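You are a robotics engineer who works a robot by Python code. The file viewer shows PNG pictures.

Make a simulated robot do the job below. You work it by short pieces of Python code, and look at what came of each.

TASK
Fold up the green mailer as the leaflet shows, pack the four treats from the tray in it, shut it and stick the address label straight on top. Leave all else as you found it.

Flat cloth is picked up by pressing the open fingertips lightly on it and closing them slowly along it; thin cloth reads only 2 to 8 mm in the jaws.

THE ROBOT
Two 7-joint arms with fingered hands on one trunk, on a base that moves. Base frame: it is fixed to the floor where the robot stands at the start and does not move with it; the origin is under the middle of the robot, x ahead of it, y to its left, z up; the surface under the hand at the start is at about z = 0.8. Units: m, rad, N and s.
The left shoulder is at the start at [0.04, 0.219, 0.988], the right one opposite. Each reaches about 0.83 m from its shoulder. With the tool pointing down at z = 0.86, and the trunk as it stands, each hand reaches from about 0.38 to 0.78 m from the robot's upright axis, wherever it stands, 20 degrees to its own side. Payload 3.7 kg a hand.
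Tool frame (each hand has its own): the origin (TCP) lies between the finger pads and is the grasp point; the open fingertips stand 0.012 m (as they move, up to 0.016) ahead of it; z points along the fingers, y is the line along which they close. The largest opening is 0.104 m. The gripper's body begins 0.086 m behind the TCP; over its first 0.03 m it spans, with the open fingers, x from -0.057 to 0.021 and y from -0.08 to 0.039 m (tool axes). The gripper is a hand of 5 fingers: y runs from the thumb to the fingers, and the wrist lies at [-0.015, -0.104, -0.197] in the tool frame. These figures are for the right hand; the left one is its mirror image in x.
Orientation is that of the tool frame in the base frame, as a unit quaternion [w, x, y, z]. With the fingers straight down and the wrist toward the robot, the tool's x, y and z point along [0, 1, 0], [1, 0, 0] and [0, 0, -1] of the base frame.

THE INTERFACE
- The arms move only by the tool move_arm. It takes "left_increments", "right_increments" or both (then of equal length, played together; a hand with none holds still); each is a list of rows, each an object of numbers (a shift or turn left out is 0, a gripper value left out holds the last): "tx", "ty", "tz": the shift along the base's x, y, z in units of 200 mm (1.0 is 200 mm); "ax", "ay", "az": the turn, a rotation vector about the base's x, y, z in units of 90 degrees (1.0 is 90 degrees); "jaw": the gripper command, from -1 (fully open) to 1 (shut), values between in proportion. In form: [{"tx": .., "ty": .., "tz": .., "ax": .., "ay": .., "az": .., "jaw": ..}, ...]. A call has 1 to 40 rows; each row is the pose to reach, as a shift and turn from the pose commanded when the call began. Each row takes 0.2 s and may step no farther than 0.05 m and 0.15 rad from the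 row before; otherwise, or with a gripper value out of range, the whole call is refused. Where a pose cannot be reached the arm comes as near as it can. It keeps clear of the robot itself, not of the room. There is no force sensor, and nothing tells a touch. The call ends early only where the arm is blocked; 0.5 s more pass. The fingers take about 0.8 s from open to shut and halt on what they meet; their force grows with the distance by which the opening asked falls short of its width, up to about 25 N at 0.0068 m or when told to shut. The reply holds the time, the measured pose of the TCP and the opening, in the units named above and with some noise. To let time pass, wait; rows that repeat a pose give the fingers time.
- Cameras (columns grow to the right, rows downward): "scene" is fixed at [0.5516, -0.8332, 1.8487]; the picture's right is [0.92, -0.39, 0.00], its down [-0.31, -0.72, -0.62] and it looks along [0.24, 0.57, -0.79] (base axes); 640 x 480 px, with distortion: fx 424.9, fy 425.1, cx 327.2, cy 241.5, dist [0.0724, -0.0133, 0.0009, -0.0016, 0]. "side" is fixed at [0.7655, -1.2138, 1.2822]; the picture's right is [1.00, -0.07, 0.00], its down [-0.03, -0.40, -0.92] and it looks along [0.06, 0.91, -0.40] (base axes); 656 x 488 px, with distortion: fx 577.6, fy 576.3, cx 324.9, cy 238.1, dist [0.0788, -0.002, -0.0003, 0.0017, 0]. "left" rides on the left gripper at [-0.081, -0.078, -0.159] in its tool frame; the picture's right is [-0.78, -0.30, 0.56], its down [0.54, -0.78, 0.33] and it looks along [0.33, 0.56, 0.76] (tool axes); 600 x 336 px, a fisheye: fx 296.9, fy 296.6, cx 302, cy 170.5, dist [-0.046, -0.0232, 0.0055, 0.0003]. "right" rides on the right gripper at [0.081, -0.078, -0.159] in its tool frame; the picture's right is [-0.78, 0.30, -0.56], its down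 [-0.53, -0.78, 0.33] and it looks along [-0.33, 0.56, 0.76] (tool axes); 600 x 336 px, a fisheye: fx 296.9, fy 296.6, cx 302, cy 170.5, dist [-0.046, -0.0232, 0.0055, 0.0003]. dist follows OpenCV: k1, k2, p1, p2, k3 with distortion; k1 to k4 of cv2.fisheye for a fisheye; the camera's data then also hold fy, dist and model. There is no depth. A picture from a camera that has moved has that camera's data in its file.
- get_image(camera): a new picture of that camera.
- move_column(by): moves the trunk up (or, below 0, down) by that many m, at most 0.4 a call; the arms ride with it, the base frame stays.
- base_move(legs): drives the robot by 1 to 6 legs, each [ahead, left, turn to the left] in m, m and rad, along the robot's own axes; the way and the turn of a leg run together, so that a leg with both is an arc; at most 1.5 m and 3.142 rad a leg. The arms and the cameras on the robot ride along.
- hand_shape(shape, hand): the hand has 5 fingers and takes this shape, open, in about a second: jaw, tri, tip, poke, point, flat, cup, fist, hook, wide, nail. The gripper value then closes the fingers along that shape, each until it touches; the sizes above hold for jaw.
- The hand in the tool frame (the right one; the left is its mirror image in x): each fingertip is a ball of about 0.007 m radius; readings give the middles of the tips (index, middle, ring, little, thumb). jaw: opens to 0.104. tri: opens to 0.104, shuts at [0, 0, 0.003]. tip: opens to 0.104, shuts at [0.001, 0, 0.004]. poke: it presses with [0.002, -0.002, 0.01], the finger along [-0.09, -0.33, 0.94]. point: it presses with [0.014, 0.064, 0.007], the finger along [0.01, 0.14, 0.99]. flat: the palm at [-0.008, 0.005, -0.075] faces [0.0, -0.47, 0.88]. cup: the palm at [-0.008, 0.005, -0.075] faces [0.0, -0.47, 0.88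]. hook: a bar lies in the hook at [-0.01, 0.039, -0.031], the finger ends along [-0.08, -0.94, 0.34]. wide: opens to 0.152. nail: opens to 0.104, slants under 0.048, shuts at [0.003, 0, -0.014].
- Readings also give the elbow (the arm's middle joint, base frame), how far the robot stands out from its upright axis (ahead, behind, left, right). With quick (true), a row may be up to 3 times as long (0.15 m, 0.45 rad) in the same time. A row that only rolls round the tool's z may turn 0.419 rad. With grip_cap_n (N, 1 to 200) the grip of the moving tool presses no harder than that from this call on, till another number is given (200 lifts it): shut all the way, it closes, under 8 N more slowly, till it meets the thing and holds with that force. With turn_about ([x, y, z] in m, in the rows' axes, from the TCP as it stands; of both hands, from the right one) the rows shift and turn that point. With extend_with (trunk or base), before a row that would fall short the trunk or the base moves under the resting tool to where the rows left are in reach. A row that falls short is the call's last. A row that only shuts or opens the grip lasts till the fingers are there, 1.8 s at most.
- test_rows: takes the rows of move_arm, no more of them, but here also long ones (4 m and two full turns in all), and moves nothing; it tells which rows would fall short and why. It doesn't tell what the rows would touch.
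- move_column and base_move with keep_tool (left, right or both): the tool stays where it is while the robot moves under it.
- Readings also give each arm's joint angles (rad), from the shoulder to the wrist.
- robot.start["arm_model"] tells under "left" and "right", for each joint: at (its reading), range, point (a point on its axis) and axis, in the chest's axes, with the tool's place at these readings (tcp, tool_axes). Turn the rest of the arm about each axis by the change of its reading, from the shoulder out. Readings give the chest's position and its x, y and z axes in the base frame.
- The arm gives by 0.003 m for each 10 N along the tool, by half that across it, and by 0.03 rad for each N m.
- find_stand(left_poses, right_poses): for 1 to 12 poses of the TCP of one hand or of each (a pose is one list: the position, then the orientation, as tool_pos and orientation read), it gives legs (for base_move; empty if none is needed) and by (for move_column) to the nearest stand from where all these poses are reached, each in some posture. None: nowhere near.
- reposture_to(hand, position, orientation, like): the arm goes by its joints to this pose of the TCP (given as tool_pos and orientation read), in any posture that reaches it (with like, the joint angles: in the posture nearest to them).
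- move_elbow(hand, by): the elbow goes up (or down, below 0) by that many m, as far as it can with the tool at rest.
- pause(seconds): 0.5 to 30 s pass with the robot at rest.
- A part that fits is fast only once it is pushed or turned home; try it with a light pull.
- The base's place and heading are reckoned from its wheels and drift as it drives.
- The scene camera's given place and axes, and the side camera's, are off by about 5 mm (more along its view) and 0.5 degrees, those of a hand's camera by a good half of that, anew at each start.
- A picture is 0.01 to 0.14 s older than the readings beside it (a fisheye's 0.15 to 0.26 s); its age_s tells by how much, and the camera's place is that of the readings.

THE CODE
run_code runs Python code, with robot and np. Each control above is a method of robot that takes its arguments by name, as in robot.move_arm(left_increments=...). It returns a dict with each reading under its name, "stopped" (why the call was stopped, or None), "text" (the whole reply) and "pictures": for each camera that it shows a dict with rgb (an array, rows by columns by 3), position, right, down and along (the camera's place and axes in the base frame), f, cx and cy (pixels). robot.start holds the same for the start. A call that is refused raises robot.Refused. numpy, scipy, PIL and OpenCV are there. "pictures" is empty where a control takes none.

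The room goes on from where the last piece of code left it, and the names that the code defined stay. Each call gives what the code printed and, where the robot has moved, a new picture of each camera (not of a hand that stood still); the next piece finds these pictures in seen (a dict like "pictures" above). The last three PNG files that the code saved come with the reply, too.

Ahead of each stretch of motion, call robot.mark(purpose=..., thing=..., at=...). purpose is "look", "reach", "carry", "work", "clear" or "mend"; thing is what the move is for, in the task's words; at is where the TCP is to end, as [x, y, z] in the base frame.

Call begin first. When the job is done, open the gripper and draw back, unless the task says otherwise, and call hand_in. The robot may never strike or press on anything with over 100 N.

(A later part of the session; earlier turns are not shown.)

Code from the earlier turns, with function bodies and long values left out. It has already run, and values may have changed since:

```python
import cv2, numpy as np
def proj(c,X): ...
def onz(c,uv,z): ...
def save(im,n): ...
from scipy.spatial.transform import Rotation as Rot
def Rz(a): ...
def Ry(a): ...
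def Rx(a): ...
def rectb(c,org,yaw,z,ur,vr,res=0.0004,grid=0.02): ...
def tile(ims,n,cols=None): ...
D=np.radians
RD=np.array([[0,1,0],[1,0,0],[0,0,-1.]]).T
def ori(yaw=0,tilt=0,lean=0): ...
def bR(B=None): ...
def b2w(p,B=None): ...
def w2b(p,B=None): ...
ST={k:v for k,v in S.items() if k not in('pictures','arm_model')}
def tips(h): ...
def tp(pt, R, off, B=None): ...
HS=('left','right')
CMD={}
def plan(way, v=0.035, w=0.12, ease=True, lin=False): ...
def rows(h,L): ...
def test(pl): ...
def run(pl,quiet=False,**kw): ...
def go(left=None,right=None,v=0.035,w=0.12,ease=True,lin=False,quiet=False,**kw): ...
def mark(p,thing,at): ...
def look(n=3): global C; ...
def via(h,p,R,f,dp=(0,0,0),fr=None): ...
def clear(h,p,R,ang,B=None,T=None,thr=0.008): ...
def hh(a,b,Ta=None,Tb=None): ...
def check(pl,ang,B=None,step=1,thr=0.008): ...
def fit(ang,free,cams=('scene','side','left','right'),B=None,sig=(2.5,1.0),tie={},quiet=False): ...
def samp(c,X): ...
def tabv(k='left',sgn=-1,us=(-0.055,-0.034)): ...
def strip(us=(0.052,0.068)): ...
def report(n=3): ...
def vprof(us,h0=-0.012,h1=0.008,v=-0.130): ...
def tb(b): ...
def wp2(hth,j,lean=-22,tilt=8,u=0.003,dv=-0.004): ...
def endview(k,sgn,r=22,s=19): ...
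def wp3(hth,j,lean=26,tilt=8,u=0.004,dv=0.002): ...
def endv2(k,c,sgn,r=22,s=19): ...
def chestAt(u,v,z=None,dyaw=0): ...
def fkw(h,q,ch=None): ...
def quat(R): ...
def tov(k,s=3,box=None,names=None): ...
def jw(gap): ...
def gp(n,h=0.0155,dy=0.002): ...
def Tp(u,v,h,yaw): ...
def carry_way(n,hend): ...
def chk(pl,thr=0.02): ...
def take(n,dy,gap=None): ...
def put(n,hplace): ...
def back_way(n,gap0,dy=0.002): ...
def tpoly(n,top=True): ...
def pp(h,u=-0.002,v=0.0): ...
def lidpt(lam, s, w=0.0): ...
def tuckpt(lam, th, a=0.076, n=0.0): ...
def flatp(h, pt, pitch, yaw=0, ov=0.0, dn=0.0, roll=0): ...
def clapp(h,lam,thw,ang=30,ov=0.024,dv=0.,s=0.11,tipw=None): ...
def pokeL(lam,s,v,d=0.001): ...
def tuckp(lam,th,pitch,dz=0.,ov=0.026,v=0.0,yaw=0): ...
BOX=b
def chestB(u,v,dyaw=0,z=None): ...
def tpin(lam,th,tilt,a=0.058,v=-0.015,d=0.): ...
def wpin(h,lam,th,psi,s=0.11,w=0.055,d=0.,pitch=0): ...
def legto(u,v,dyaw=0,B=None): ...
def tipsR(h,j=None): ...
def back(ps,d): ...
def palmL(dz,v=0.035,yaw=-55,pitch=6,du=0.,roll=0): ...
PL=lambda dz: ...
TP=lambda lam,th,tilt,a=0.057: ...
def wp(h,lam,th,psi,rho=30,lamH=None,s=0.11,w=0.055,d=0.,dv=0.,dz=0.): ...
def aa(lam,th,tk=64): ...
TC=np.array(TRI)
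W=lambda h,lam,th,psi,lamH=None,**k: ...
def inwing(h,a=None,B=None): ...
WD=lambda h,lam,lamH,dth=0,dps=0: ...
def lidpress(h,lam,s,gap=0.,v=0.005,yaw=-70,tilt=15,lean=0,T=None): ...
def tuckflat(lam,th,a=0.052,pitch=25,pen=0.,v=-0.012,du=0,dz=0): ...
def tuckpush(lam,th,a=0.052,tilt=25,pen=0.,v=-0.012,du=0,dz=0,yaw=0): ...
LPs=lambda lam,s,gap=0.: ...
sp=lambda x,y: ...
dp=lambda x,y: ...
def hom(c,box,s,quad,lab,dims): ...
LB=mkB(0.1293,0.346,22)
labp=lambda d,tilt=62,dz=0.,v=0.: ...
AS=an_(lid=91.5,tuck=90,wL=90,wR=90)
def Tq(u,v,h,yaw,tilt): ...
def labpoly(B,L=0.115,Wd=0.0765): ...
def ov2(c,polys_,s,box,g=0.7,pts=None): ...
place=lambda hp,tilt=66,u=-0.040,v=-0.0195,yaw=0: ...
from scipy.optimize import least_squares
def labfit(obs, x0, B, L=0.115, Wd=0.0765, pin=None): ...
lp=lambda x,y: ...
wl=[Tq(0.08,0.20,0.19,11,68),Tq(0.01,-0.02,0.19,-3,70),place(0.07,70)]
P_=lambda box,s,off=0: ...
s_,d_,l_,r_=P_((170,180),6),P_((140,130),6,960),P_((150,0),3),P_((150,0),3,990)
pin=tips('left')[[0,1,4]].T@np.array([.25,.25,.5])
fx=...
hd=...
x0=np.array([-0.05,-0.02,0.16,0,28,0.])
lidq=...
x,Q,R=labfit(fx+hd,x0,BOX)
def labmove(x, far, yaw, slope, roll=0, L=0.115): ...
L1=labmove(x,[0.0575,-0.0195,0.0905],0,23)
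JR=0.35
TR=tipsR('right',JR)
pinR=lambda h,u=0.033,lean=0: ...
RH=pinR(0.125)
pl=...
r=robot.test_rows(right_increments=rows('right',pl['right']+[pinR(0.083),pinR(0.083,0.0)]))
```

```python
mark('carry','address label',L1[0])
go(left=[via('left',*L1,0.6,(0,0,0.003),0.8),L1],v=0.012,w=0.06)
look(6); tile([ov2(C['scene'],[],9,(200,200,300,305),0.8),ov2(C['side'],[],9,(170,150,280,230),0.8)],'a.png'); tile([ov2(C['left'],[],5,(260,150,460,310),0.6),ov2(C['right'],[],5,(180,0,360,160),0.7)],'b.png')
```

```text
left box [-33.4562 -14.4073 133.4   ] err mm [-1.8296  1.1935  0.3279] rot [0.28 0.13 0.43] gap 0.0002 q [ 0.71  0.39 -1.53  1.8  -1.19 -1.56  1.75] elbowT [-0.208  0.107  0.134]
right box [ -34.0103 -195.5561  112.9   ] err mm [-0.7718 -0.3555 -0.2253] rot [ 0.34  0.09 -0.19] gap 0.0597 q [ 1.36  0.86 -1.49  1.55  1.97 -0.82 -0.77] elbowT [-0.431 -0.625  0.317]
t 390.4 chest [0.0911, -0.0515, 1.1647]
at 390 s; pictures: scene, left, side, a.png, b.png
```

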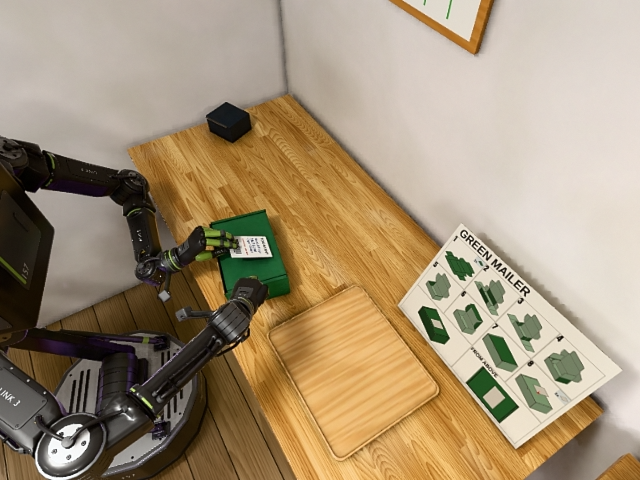

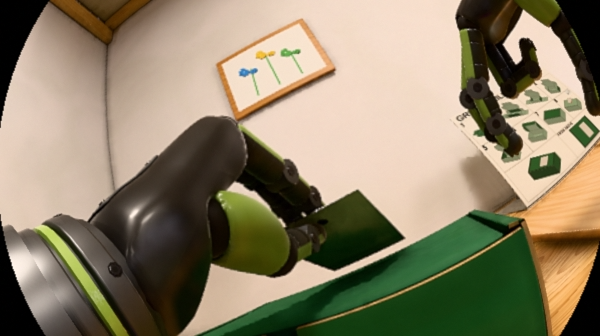

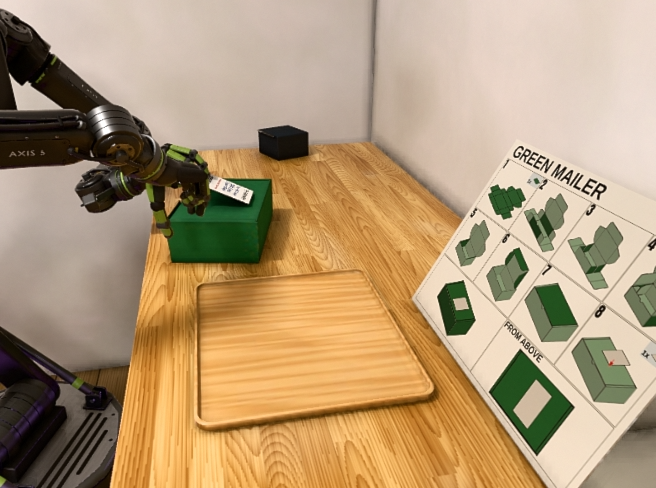

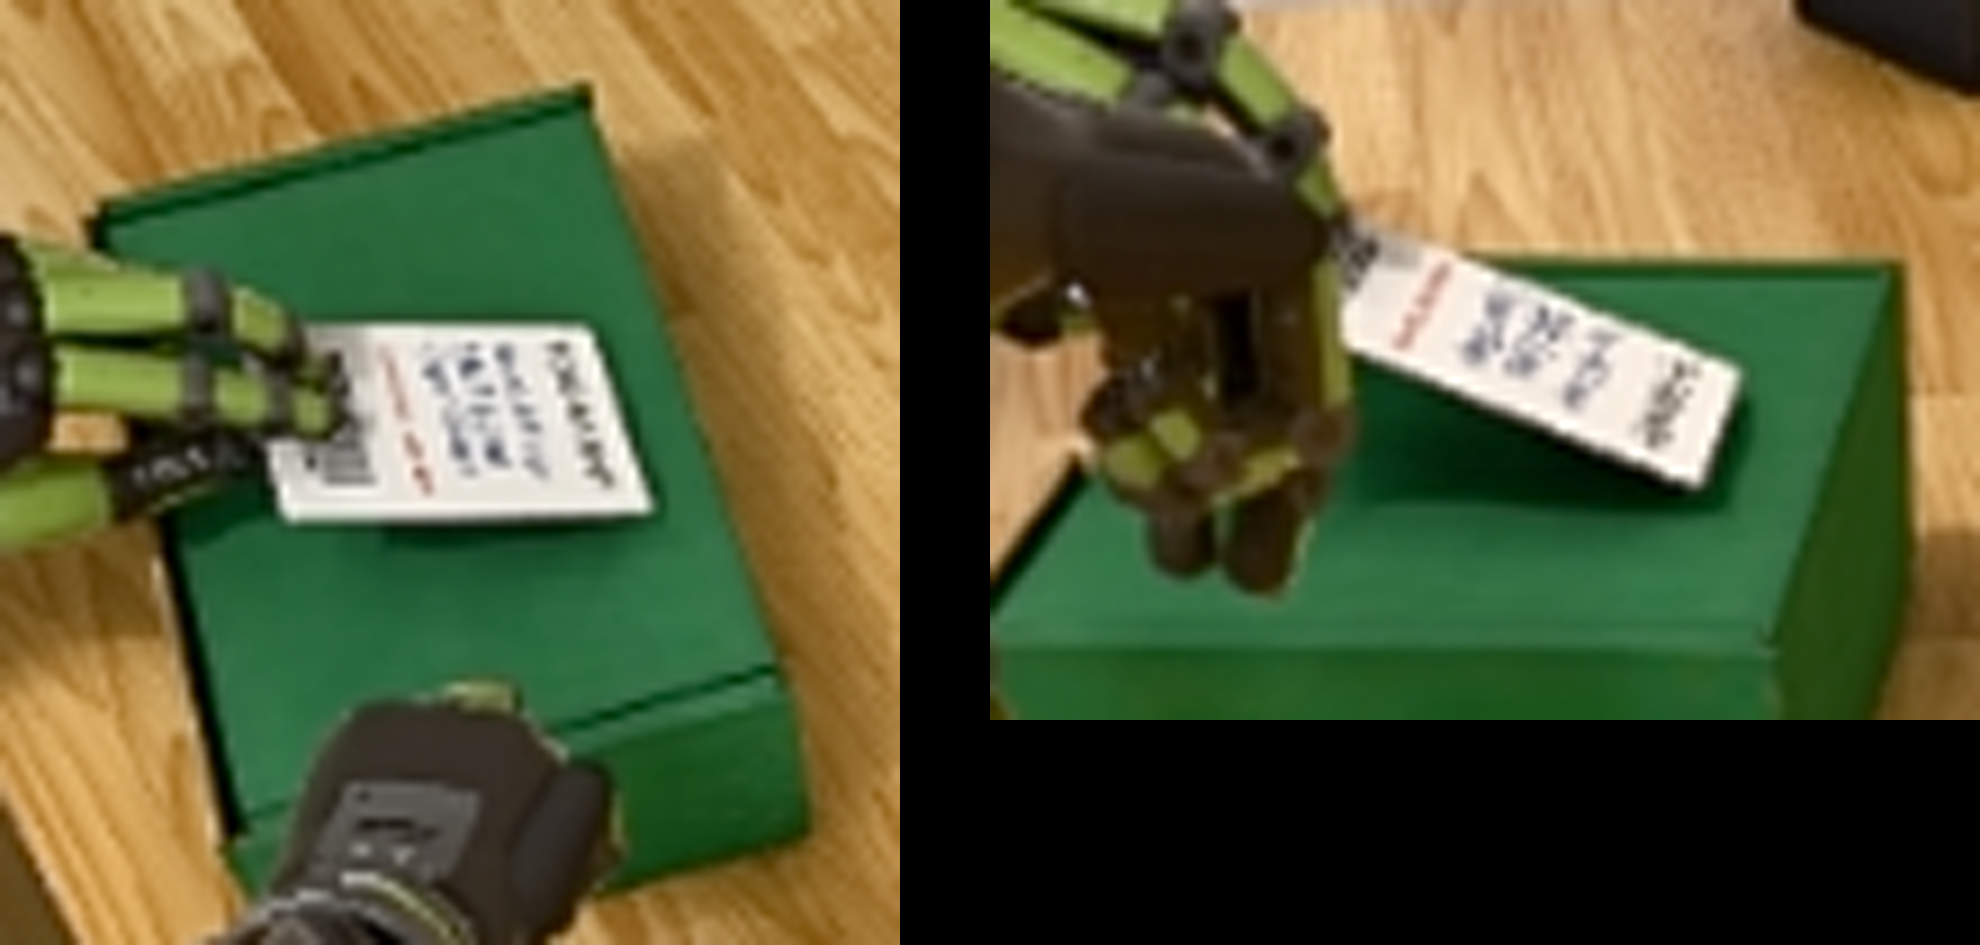

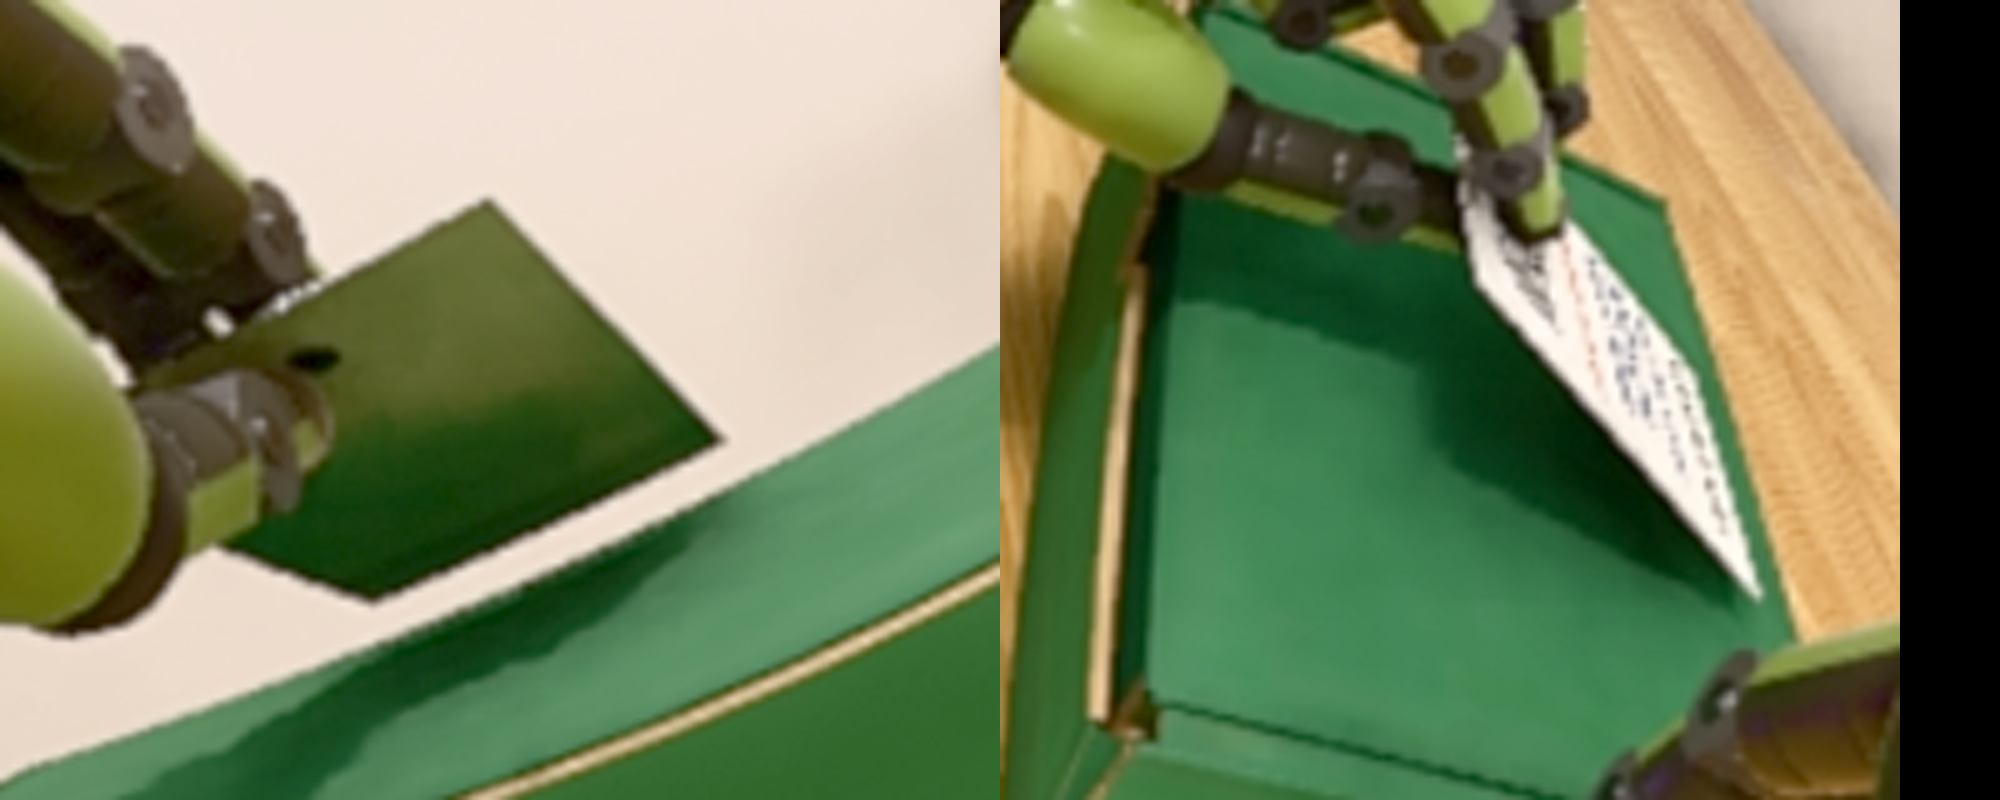

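```python
s_,d_,l_,r_=P_((200,200),9),P_((170,150),9,990),P_((260,150),5),P_((180,0),5,1000)
fx=[(C['scene'],1,s_(587,325),1),(C['scene'],2,s_(657,513),1),(C['scene'],3,s_(286,522),1),(C['side'],1,d_(1744,372),1),(C['side'],2,d_(1700,492),1)]
hd=[(C['left'],3,l_(489,197),.4),(C['left'],2,l_(726,439),.4),(C['left'],1,l_(372,604),.4),(C['right'],3,r_(1475,282),.4),(C['right'],2,r_(1764,605),.4),(C['right'],1,r_(1697,378),.4)]
pin=tips('left')[[0,1,4]].T@np.array([.25,.25,.5])
for o in(fx,hd,fx+hd):
    x,Q,R=labfit(o,np.array([-0.05,-0.02,0.135,0,23,0.]),BOX); print('  pinch in label',(R.T@(w2b(pin)-x[:3])*1000).round(1),'far corners',(w2b(Q[1:3])*1000).round(1).tolist())
# the lid's own corners in the same pictures
for nm,c,px,h in(('scene RL',C['scene'],s_(590,110),0.0855),('scene RR',C['scene'],s_(774,662),0.0855),('scene FR',C['scene'],s_(250,815),0.082),('scene FL',C['scene'],s_(112,228),0.082),('right FR',C['right'],r_(1152,690),0.082),('right RL',C['right'],r_(1664,212),0.0855)):
    print(nm,(w2b(onz(c,px,0.8015+h))*1000).round(1))
save(rectb(C['scene'],np.array([BOX['x'],BOX['y']]),BOX['yaw'],0.8015+0.085,(-0.11,0.11),(-0.15,0.15),res=0.00025,grid=0),'a.png')
```

```text
near mid [-48.  -18.8 135.7] yaw/slope/roll [ 1.  23.7  1.1] res [ 0.2  0.2 -0.5  0.1 -0.  -0.  -0.1 -0.1  0.4 -0. ]
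  pinch in label [17.2  4.   3.5] far corners [[56.9, 21.3, 90.1], [57.7, -55.2, 88.7]]
near mid [-44.9 -18.3 134.8] yaw/slope/roll [-0.  22.5 -0.3] res [-0.5 -0.1  0.1 -0.1 -0.3 -0.1  0.   0.7 -0.1  0.1 -0.2  0.2]
  pinch in label [14.   3.8  2.8] far corners [[61.3, 19.8, 90.6], [61.4, -56.7, 91.0]]
near mid [-47.5 -19.4 135.4] yaw/slope/roll [ 0.2 22.8  0.2] res [ 0.8  0.4 -0.1  0.1  0.1  0.1  0.5 -0.2  0.7 -0.6 -0.4 -0.7  0.3  0.  -0.5 -0.  -0.9  0.5 -0.8  0.1 -0.7 -0.1]
  pinch in label [16.6  4.8  3.3] far corners [[58.4, 19.3, 90.9], [58.6, -57.2, 90.6]]
scene RL [ 80.5 115.   85.5]
scene RR [  78.4 -117.8   85.5]
scene FR [ -79.1 -116.7   82. ]
scene FL [-78.2 118.2  82. ]
right FR [ -78.9 -115.6   82. ]
right RL [ 77.8 114.4  85.5]
at 390 s; pictures: a.png
```

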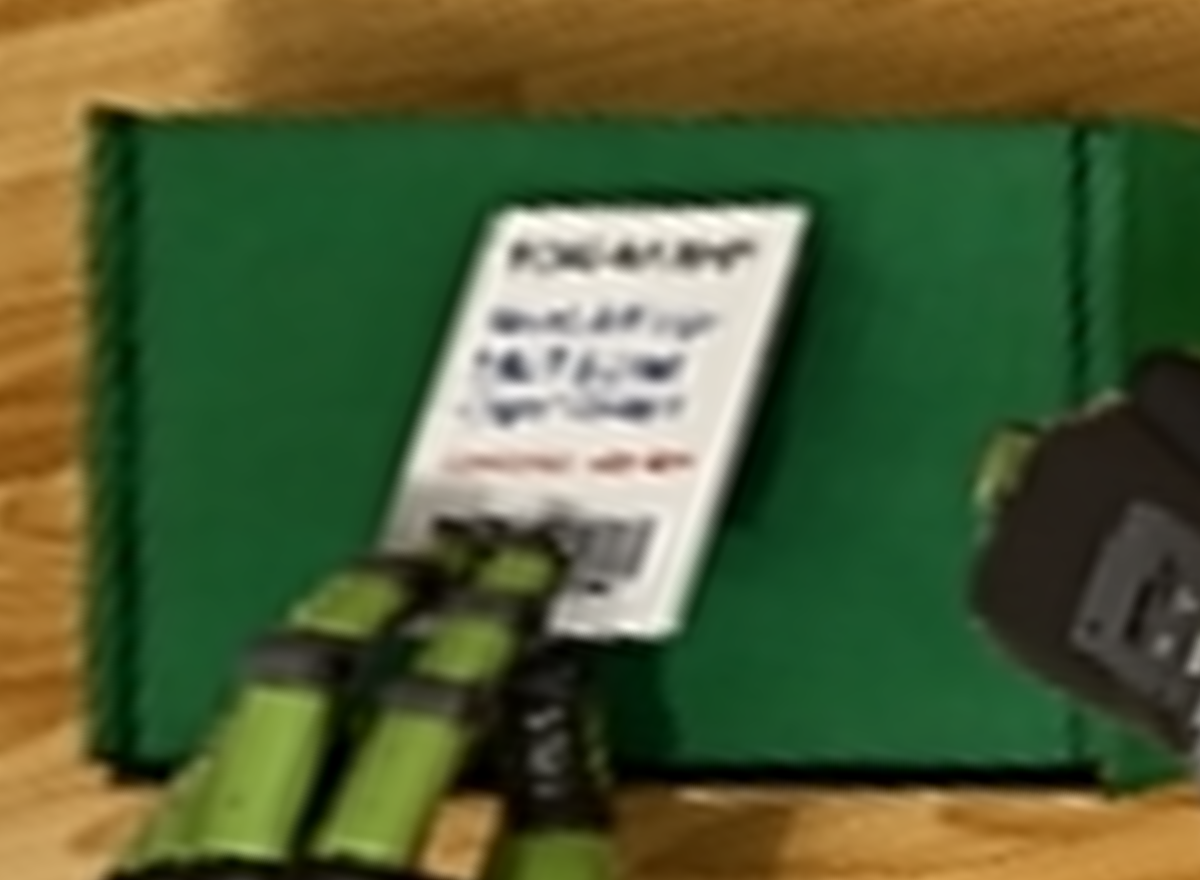

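```python
La=labmove(x,[0.0582,-0.0195,0.0845],-0.4,x[4],0)
def lower(du,dh,dt): 
    p,Rt=La; c=p+Rt@[0,0,0.003]; R2=bR()@Ry(D(dt))@bR().T@Rt; return c+bR()@[du,0,dh]-R2@[0,0,0.003],R2
Lb,Lc=lower(-0.0028,-0.0075,1.5),lower(-0.005,-0.015,3)
print(w2b(Lc[0]),clear('left',*Lc,AS,None,TC,0.02))
RH=pinR(0.112)
wr=[via('right',*RH[:2],0.3,(0,0,0.025))+(0.0,),via('right',*RH[:2],0.7,(0.006,0,0.025))+(0.25,),RH]
pl=plan({'left':[La,Lb,Lc],'right':wr},v=0.024,w=0.1); check(pl,AS,thr=0.012); r=test(pl)
print([(w2b(tipsR('right',j)[0]@Rr.T+p)*1000).round().tolist() for p,Rr,j in pl['right']])
if 'every row' in r['text']:
    mark('carry','address label',Lc[0]); run(pl)
    look(6); tile([ov2(C['scene'],[],9,(200,200,300,305),0.8),ov2(C['side'],[],9,(170,140,280,230),0.8)],'a.png'); tile([ov2(C['left'],[],5,(260,120,460,310),0.6),ov2(C['right'],[],3,(160,30,480,336),0.7)],'b.png')
```

```text
[-0.0368 -0.0151  0.112 ] ['F-th 11', 'lid-th 9', 'tuck-th 10']
0 f0/f0 104  l:[] r:[]
1 f0/f0 88  l:[] r:[]
2 f0/f0 73  l:[] r:[]
3 f0/f0 59  l:[] r:[]
4 f0/f0 47  l:[] r:[]
5 f0/f0 40  l:[] r:[]
6 f0/f0 38  l:[] r:[]
7 f0/f0 41  l:[] r:[]
8 f1/f0 43  l:['F-th 12', 'lid-th 11', 'tuck-th 11'] r:[]
9 f1/f0 46  l:['F-th 11', 'lid-th 9', 'tuck-th 10'] r:[]
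TEST 10 rows: every row is in reach
left fingertips at the last pose, as now bent (base frame): [[0.599, -0.111, 0.917], [0.601, -0.093, 0.917], [0.536, -0.068, 0.931], [0.531, -0.055, 0.93], [0.595, -0.102, 0.908]]
right fingertips at the last pose, as now bent (base frame): [[0.668, -0.072, 0.922], [0.685, -0.077, 0.922], [0.688, -0.124, 0.98], [0.698, -0.128, 0.987], [0.655, -0.146, 0.922]]
[[-23.0, -148.0, 123.0], [-17.0, -130.0, 134.0], [-11.0, -113.0, 141.0], [-4.0, -95.0, 143.0], [4.0, -76.0, 143.0], [13.0, -58.0, 143.0], [19.0, -39.0, 143.0], [24.0, -20.0, 137.0], [28.0, -2.0, 126.0], [29.0, 7.0, 120.0]]
left box [-38.4871 -14.183  112.2   ] err mm [-1.6631  0.9542  0.2341] rot [0.02 0.06 0.04] gap 0.0002 q [ 0.68  0.39 -1.54  1.78 -1.18 -1.55  1.78] elbowT [-0.215  0.116  0.134]
right box [ 32.0423 -18.6207 124.6   ] err mm [-0.9577  0.8793  1.1   ] rot [ 0.12  0.11 -0.39] gap 0.035 q [ 1.46  0.17 -1.5   0.95  1.9  -1.06 -0.8 ] elbowT [-0.281 -0.474  0.332]
t 393.5 chest [0.0936, -0.0517, 1.1685]
at 394 s; pictures: scene, right, left, side, a.png, b.png
```

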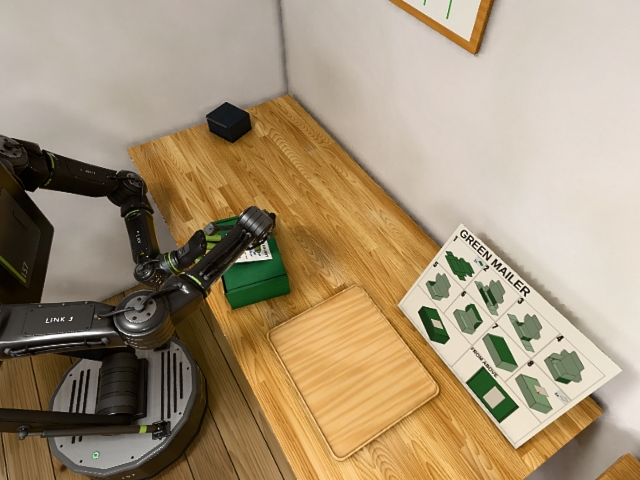

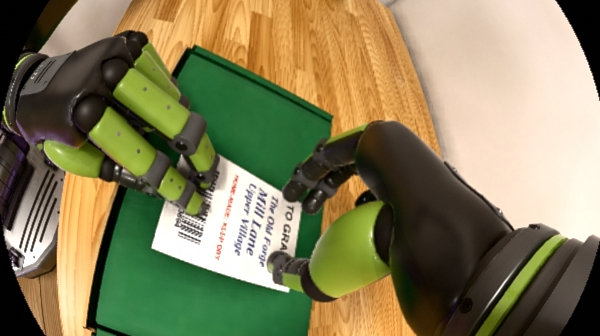

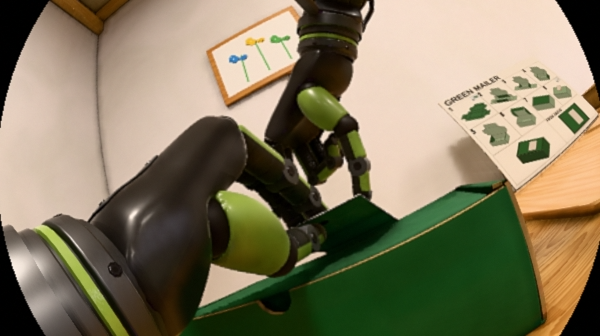

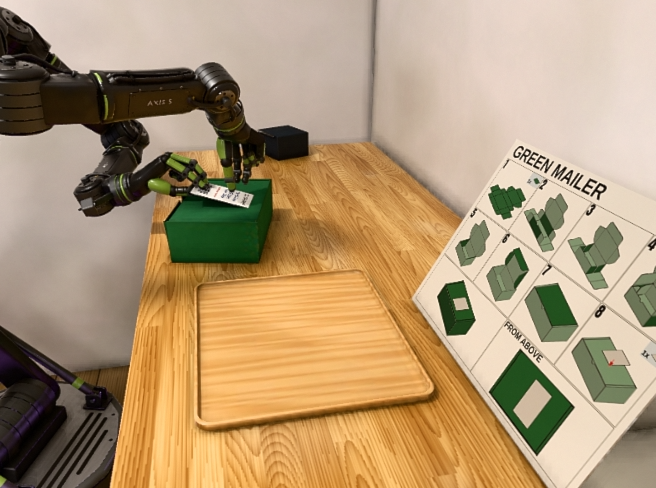

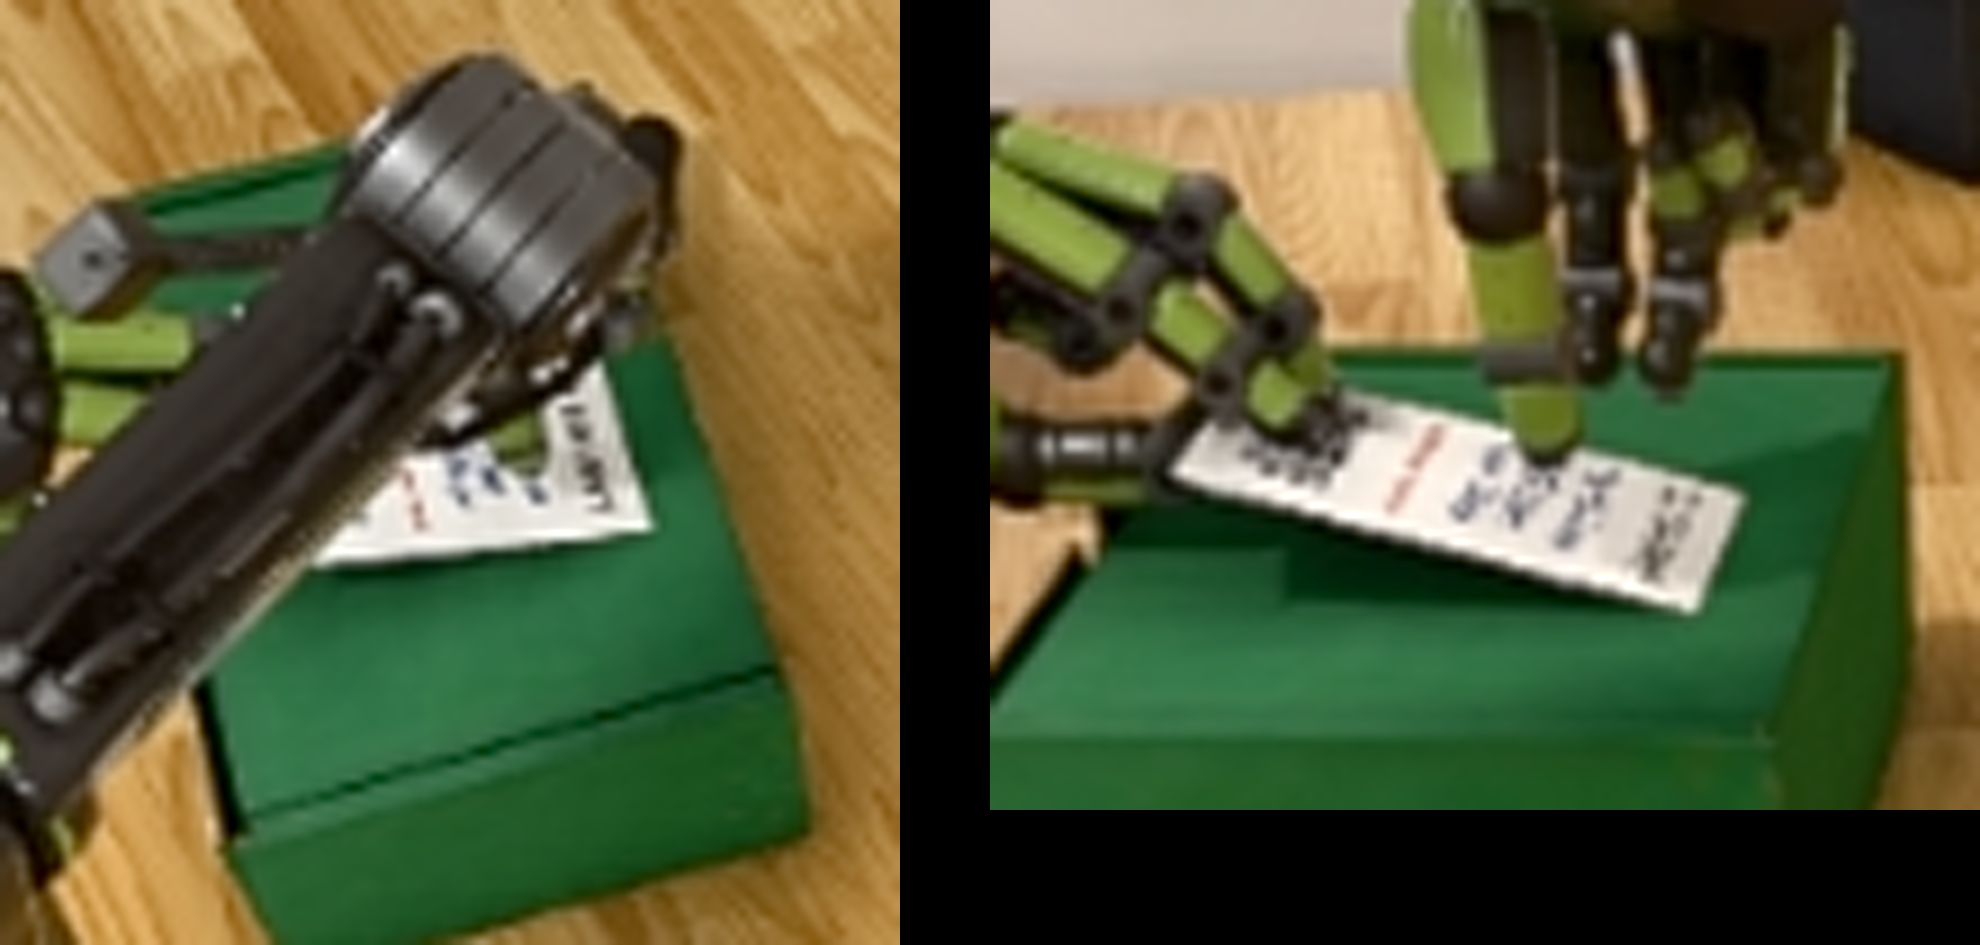

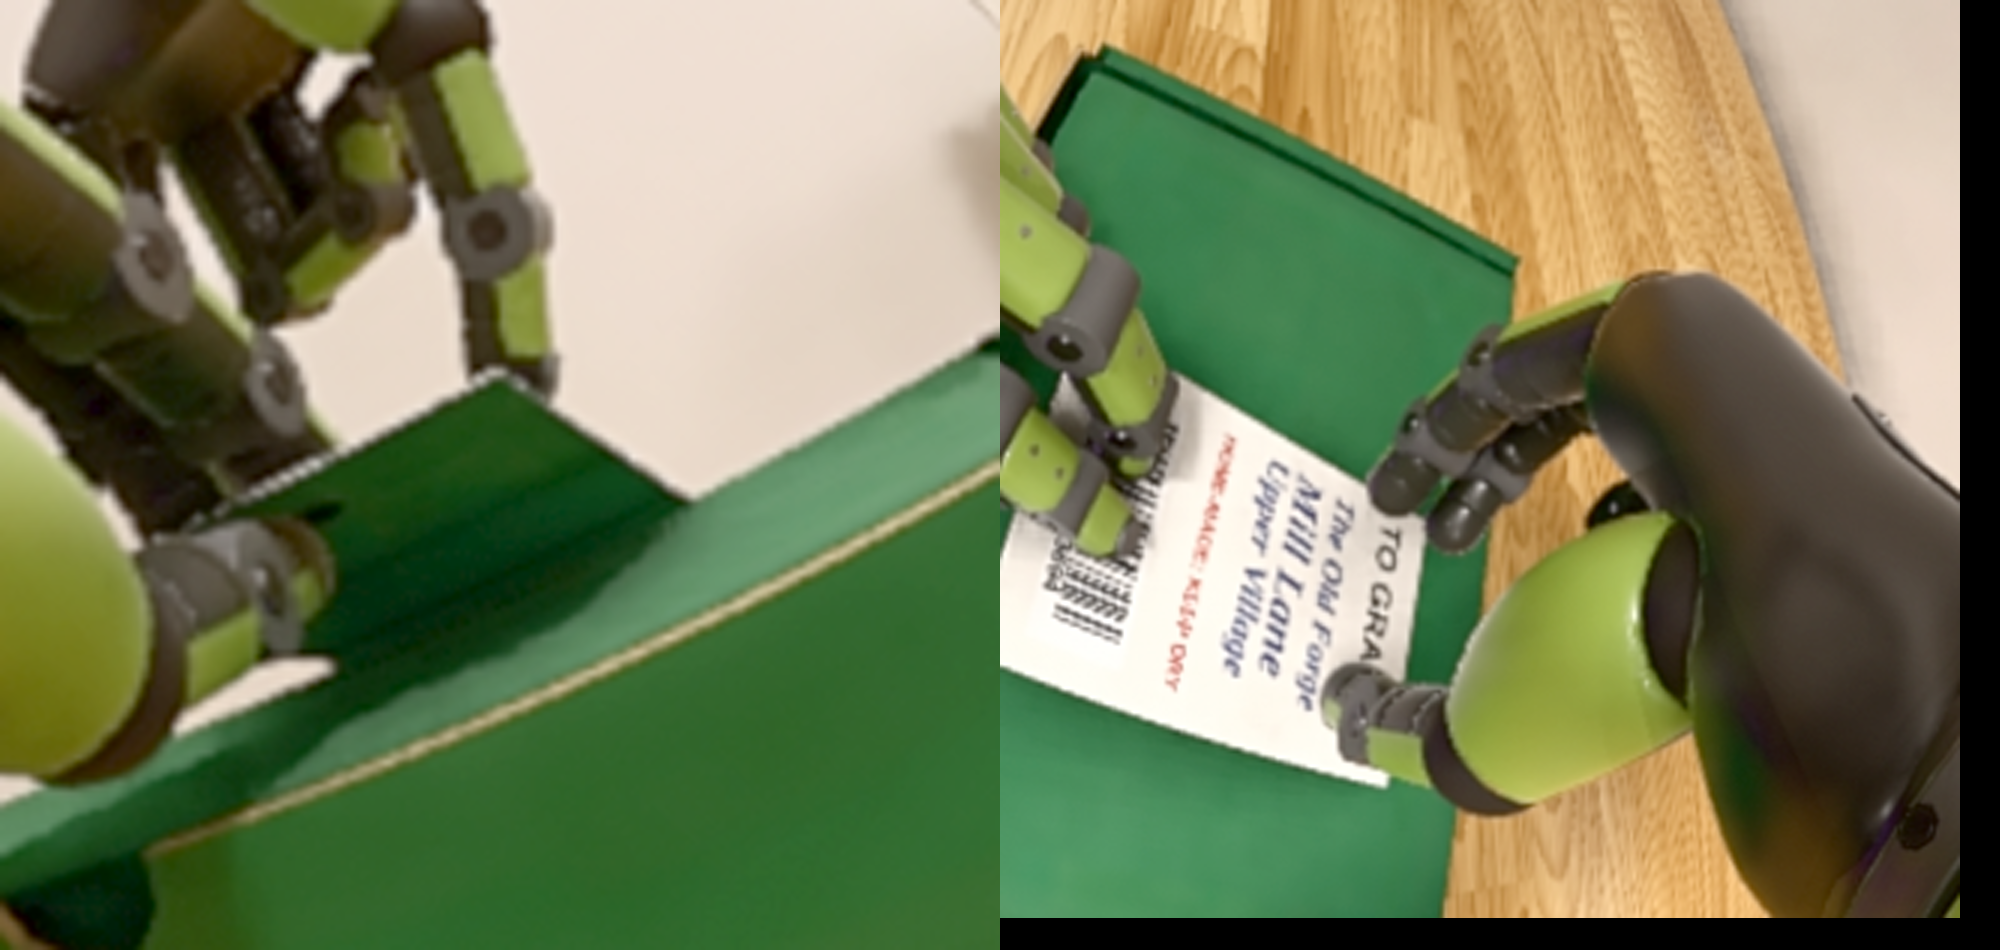

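```python
s_,d_,l_,r_=P_((200,200),9),P_((170,140),9,990),P_((260,120),5),P_((160,30),3,1000)
fx=[(C['scene'],2,s_(655,531),1),(C['side'],1,d_(1746,494),1),(C['side'],2,d_(1697,614),1),(C['side'],3,d_(1165,473),1)]
hd=[(C['left'],3,l_(498,372),.4),(C['left'],2,l_(695,503),.4),(C['left'],1,l_(335,660),.2),(C['right'],2,r_(1388,788),.4),(C['right'],1,r_(1428,520),.3)]
for o in(fx,hd,fx+hd):
    x,Q,R=labfit(o,np.array([-0.05,-0.02,0.11,0,13,0.]),BOX); print('  far corners',(w2b(Q[1:3])*1000).round(1).tolist())
print((w2b(tips('right'))*1000).round(1))
tile([ov2(C['right'],[lidq,np.vstack([Q,Q[:1]])],4,(70,30,400,336),0.7)],'a.png')
```

```text
near mid [-54.2 -18.7 113.1] yaw/slope/roll [-0.8 15.1  0.2] res [-0.3  0.3 -0.1 -0.  -0.1 -0.2  0.5  0.1]
  far corners [[57.4, 17.9, 83.3], [56.2, -58.6, 83.0]]
near mid [-52.4 -19.1 112. ] yaw/slope/roll [-0.4 14.6  1.2] res [ 0.  -0.  -0.4  0.   0.   0.1 -0.1  0.   0.1  0.2]
  far corners [[59.3, 18.3, 83.8], [58.4, -58.1, 82.2]]
near mid [-54.  -19.1 112.2] yaw/slope/roll [-0.6 14.5  0.6] res [-0.1  0.3  0.1 -0.3  0.2 -0.2  0.6  0.7 -0.3 -0.3 -0.4 -0.3  0.   0.1 -0.6  0.1 -0.4  0.2]
  far corners [[57.8, 18.0, 83.8], [56.8, -58.5, 83.0]]
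[[ 29.8   6.  120.6]
 [ 46.2   2.8 121. ]
 [ 55.2 -31.3 179.9]
 [ 65.7 -35.7 186.7]
 [ 26.3 -42.8 121.9]]
at 394 s; pictures: a.png
```

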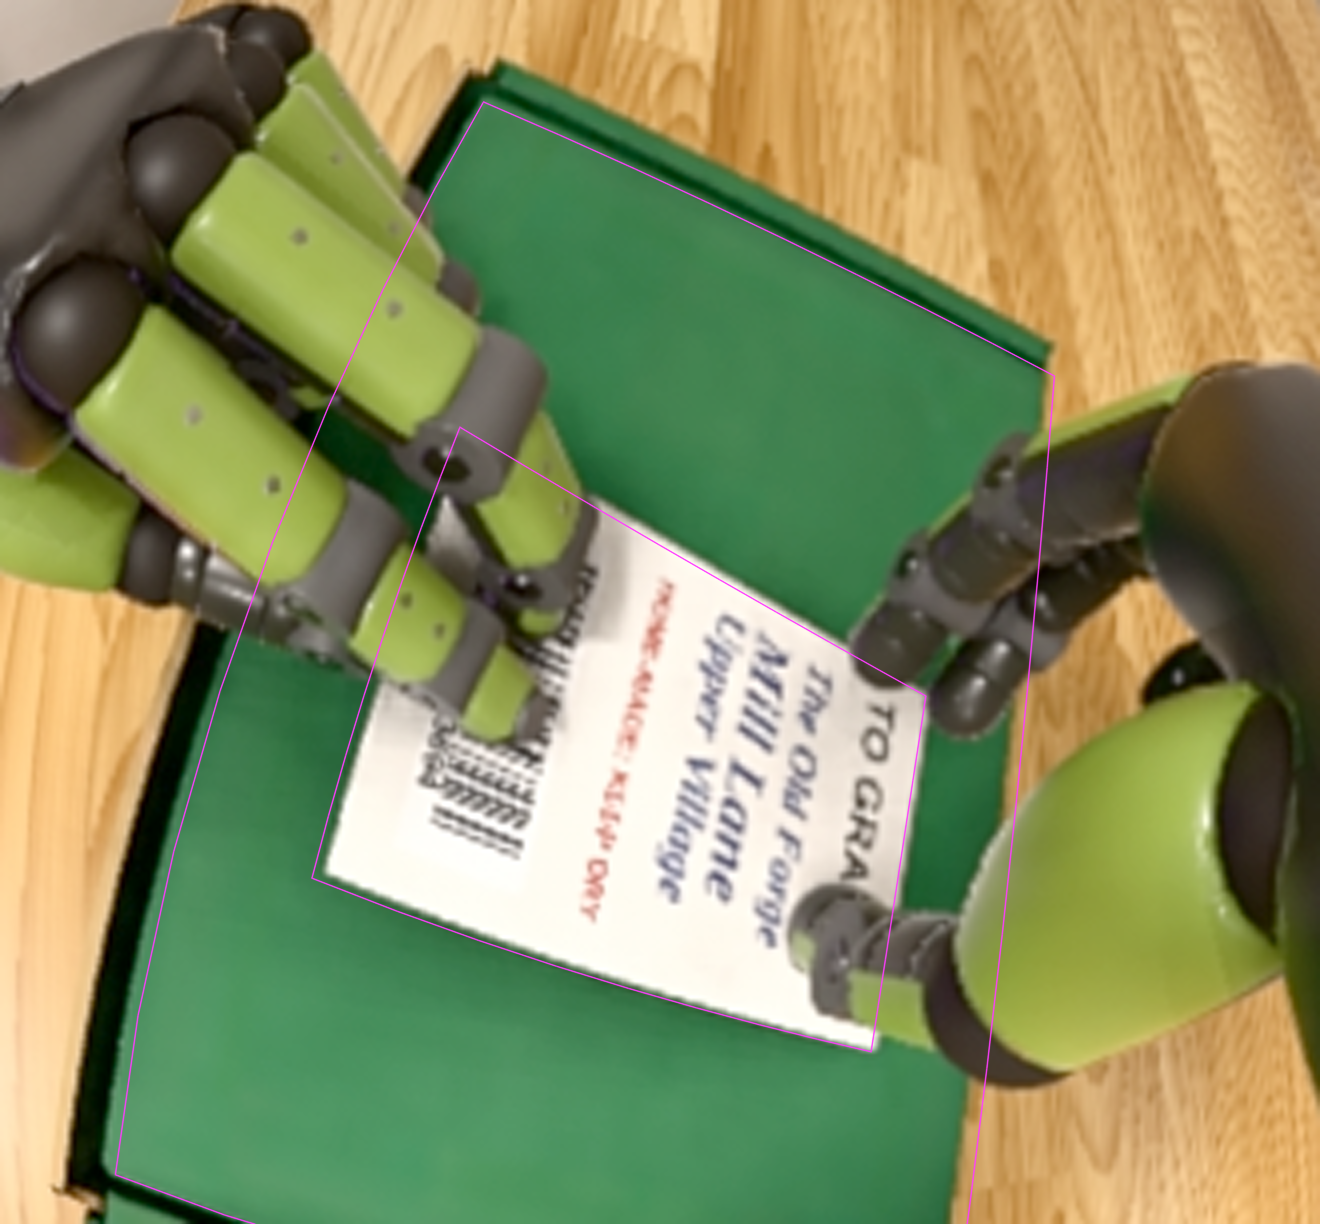

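```python
R1=pinR(0.0875,0.039)
mark('work','press the address label on',R1[0])
go(right=[pinR(0.097,0.038),R1],v=0.008)
print((w2b(tips('right'))*1000).round(1)[[0,1,4]],np.array(ST['right_fingertips'])[[0,1,4]],np.array(ST['left_fingertips'])[[0,1,4]])
look(4); tile([ov2(C['left'],[],5,(260,120,460,310),0.6),ov2(C['side'],[],9,(170,140,280,230),0.8)],'a.png')
```

```text
left box [-39.2101 -15.24   112.3   ] err mm [-2.3861 -0.1028  0.3341] rot [0.11 0.12 0.21] gap 0.0002 q [ 0.68  0.39 -1.54  1.78 -1.18 -1.55  1.78] elbowT [-0.217  0.11   0.129]
right box [ 38.9479 -17.1    104.2   ] err mm [-0.0521  2.4     5.2   ] rot [ 0.11 -0.12 -0.26] gap 0.0358 q [ 1.42  0.14 -1.48  0.88  1.89 -1.06 -0.86] elbowT [-0.273 -0.462  0.32 ]
t 394.8 chest [0.0931, -0.0516, 1.1686]
[[ 36.6   7.5 100.1]
 [ 53.    4.3 100.7]
 [ 33.3 -41.3 101.4]] [[ 0.0075  0.0235  0.0041]
 [-0.0092  0.0239  0.0036]
 [ 0.0004 -0.0249  0.0027]] [[-0.0087  0.0029  0.0036]
 [ 0.0094  0.0047  0.0031]
 [ 0.0005 -0.0061  0.0023]]
at 395 s; pictures: scene, right, side, a.png
```

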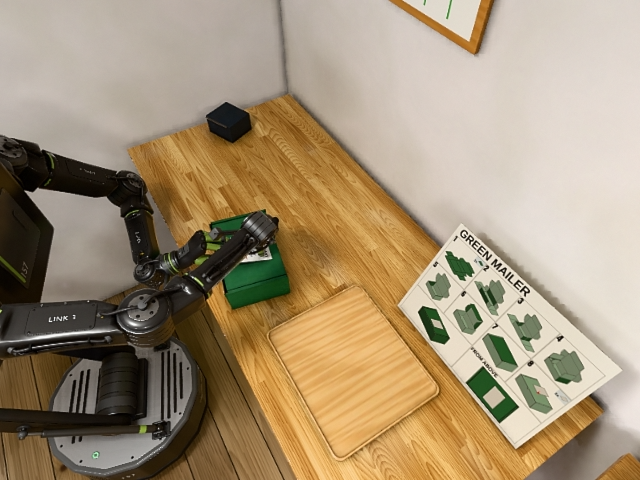

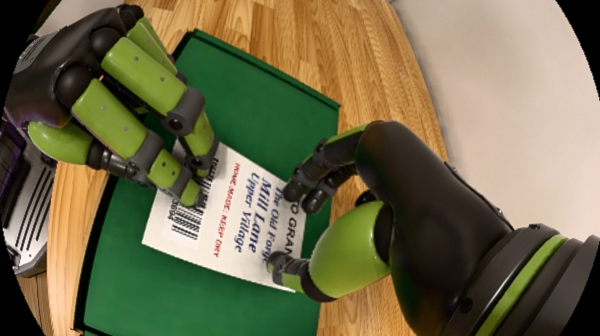

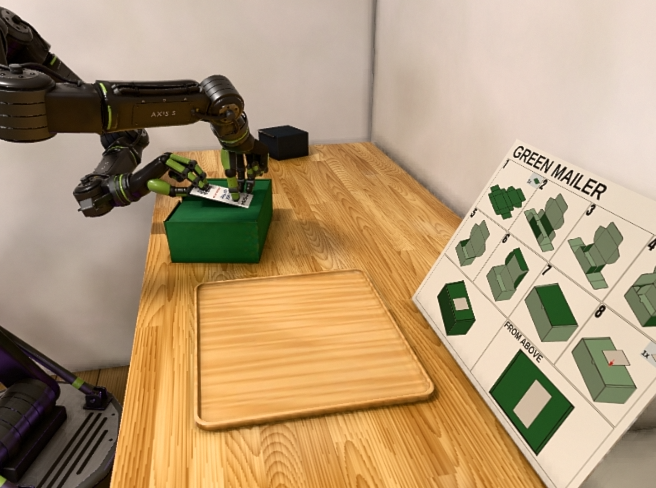

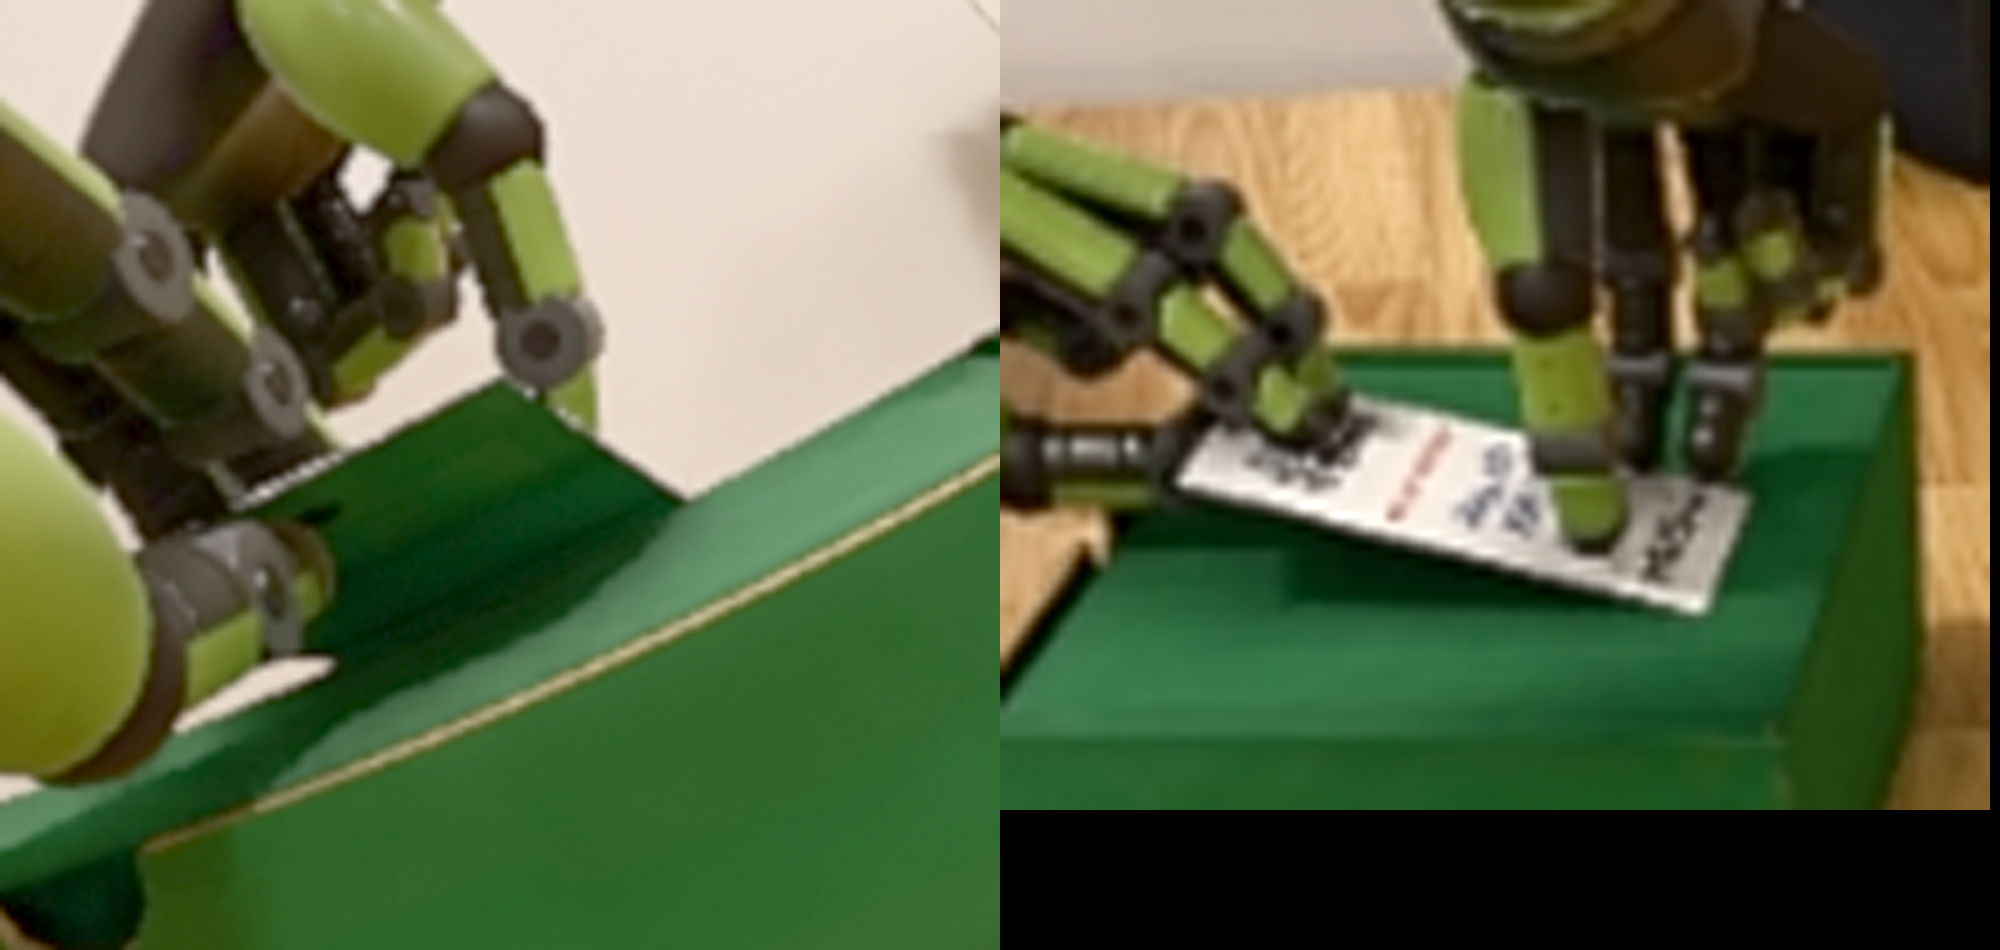

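```python
p0,R0=CMD['left']
wl=[(p0+bR()@[0,0,0.001],R0,0.8),(p0+bR()@[0,0,0.002],R0,0.66),(p0+bR()@[-0.012,0,0.002],R0,0.66),(p0+bR()@[-0.032,0,0.003],R0,0.62),(p0+bR()@[-0.05,0.005,0.015],R0,0.5)]
wr=[pinR(0.0875,0.039),pinR(0.0875,0.039),pinR(0.0865,0.039),pinR(0.0845,0.039),pinR(0.084,0.039)]
pl=plan({'left':wl,'right':wr},v=0.009,w=0.1)
# give the fingers two rows to open before the hand moves
pl={'left':[wl[0],wl[1],wl[1]]+[x for x in pl['left'] if (x[0]-p0)@bR()[:,0]<-0.001],'right':[wr[0]]*3+[y for x,y in zip(pl['left'],pl['right']) if (x[0]-p0)@bR()[:,0]<-0.001]}
print([((x[0]-p0)@bR()*1000).round(1).tolist()+[round(x[2],2)] for x in pl['left']])
r=test(pl)
if 'every row' in r['text']:
    mark('clear','address label',wl[-1][0]); run(pl)
    look(4); tile([ov2(C['right'],[],3,(70,20,400,336),0.8),ov2(C['side'],[],9,(170,140,280,230),0.8)],'a.png')
```

```text
[[0.0, 0.0, 1.0, 0.8], [0.0, 0.0, 2.0, 0.66], [0.0, 0.0, 2.0, 0.66], [-7.2, 0.0, 2.0, np.float64(0.66)], [-16.6, -0.1, 2.1, np.float64(0.65)], [-25.3, -0.3, 2.4, np.float64(0.63)], [-33.3, 0.1, 3.2, np.float64(0.61)], [-40.5, 1.5, 6.4, np.float64(0.57)], [-47.2, 3.8, 12.0, np.float64(0.52)], [-50.0, 5.0, 15.0, np.float64(0.5)]]
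TEST 10 rows: every row is in reach
left fingertips at the last pose, as now bent (base frame): [[0.549, -0.101, 0.931], [0.551, -0.084, 0.932], [0.487, -0.059, 0.946], [0.482, -0.047, 0.945], [0.545, -0.093, 0.922]]
right fingertips at the last pose, as now bent (base frame): [[0.671, -0.085, 0.894], [0.687, -0.09, 0.894], [0.694, -0.124, 0.952], [0.704, -0.129, 0.959], [0.664, -0.134, 0.894]]
left box [-87.7039 -10.4533 127.3   ] err mm [-0.8799 -0.3161  0.3341] rot [0.11 0.12 0.21] gap 0.0253 q [ 0.63  0.42 -1.58  1.96 -1.23 -1.64  1.66] elbowT [-0.226  0.123  0.124]
right box [ 38.2648 -17.3518  96.4   ] err mm [-0.7352  2.1482  0.9   ] rot [ 0.13  0.22 -0.39] gap 0.0363 q [ 1.43  0.14 -1.53  0.88  1.93 -1.03 -0.87] elbowT [-0.279 -0.465  0.316]
t 397.2 chest [0.0922, -0.0514, 1.1645]
at 397 s; pictures: scene, right, left, side, a.png
```

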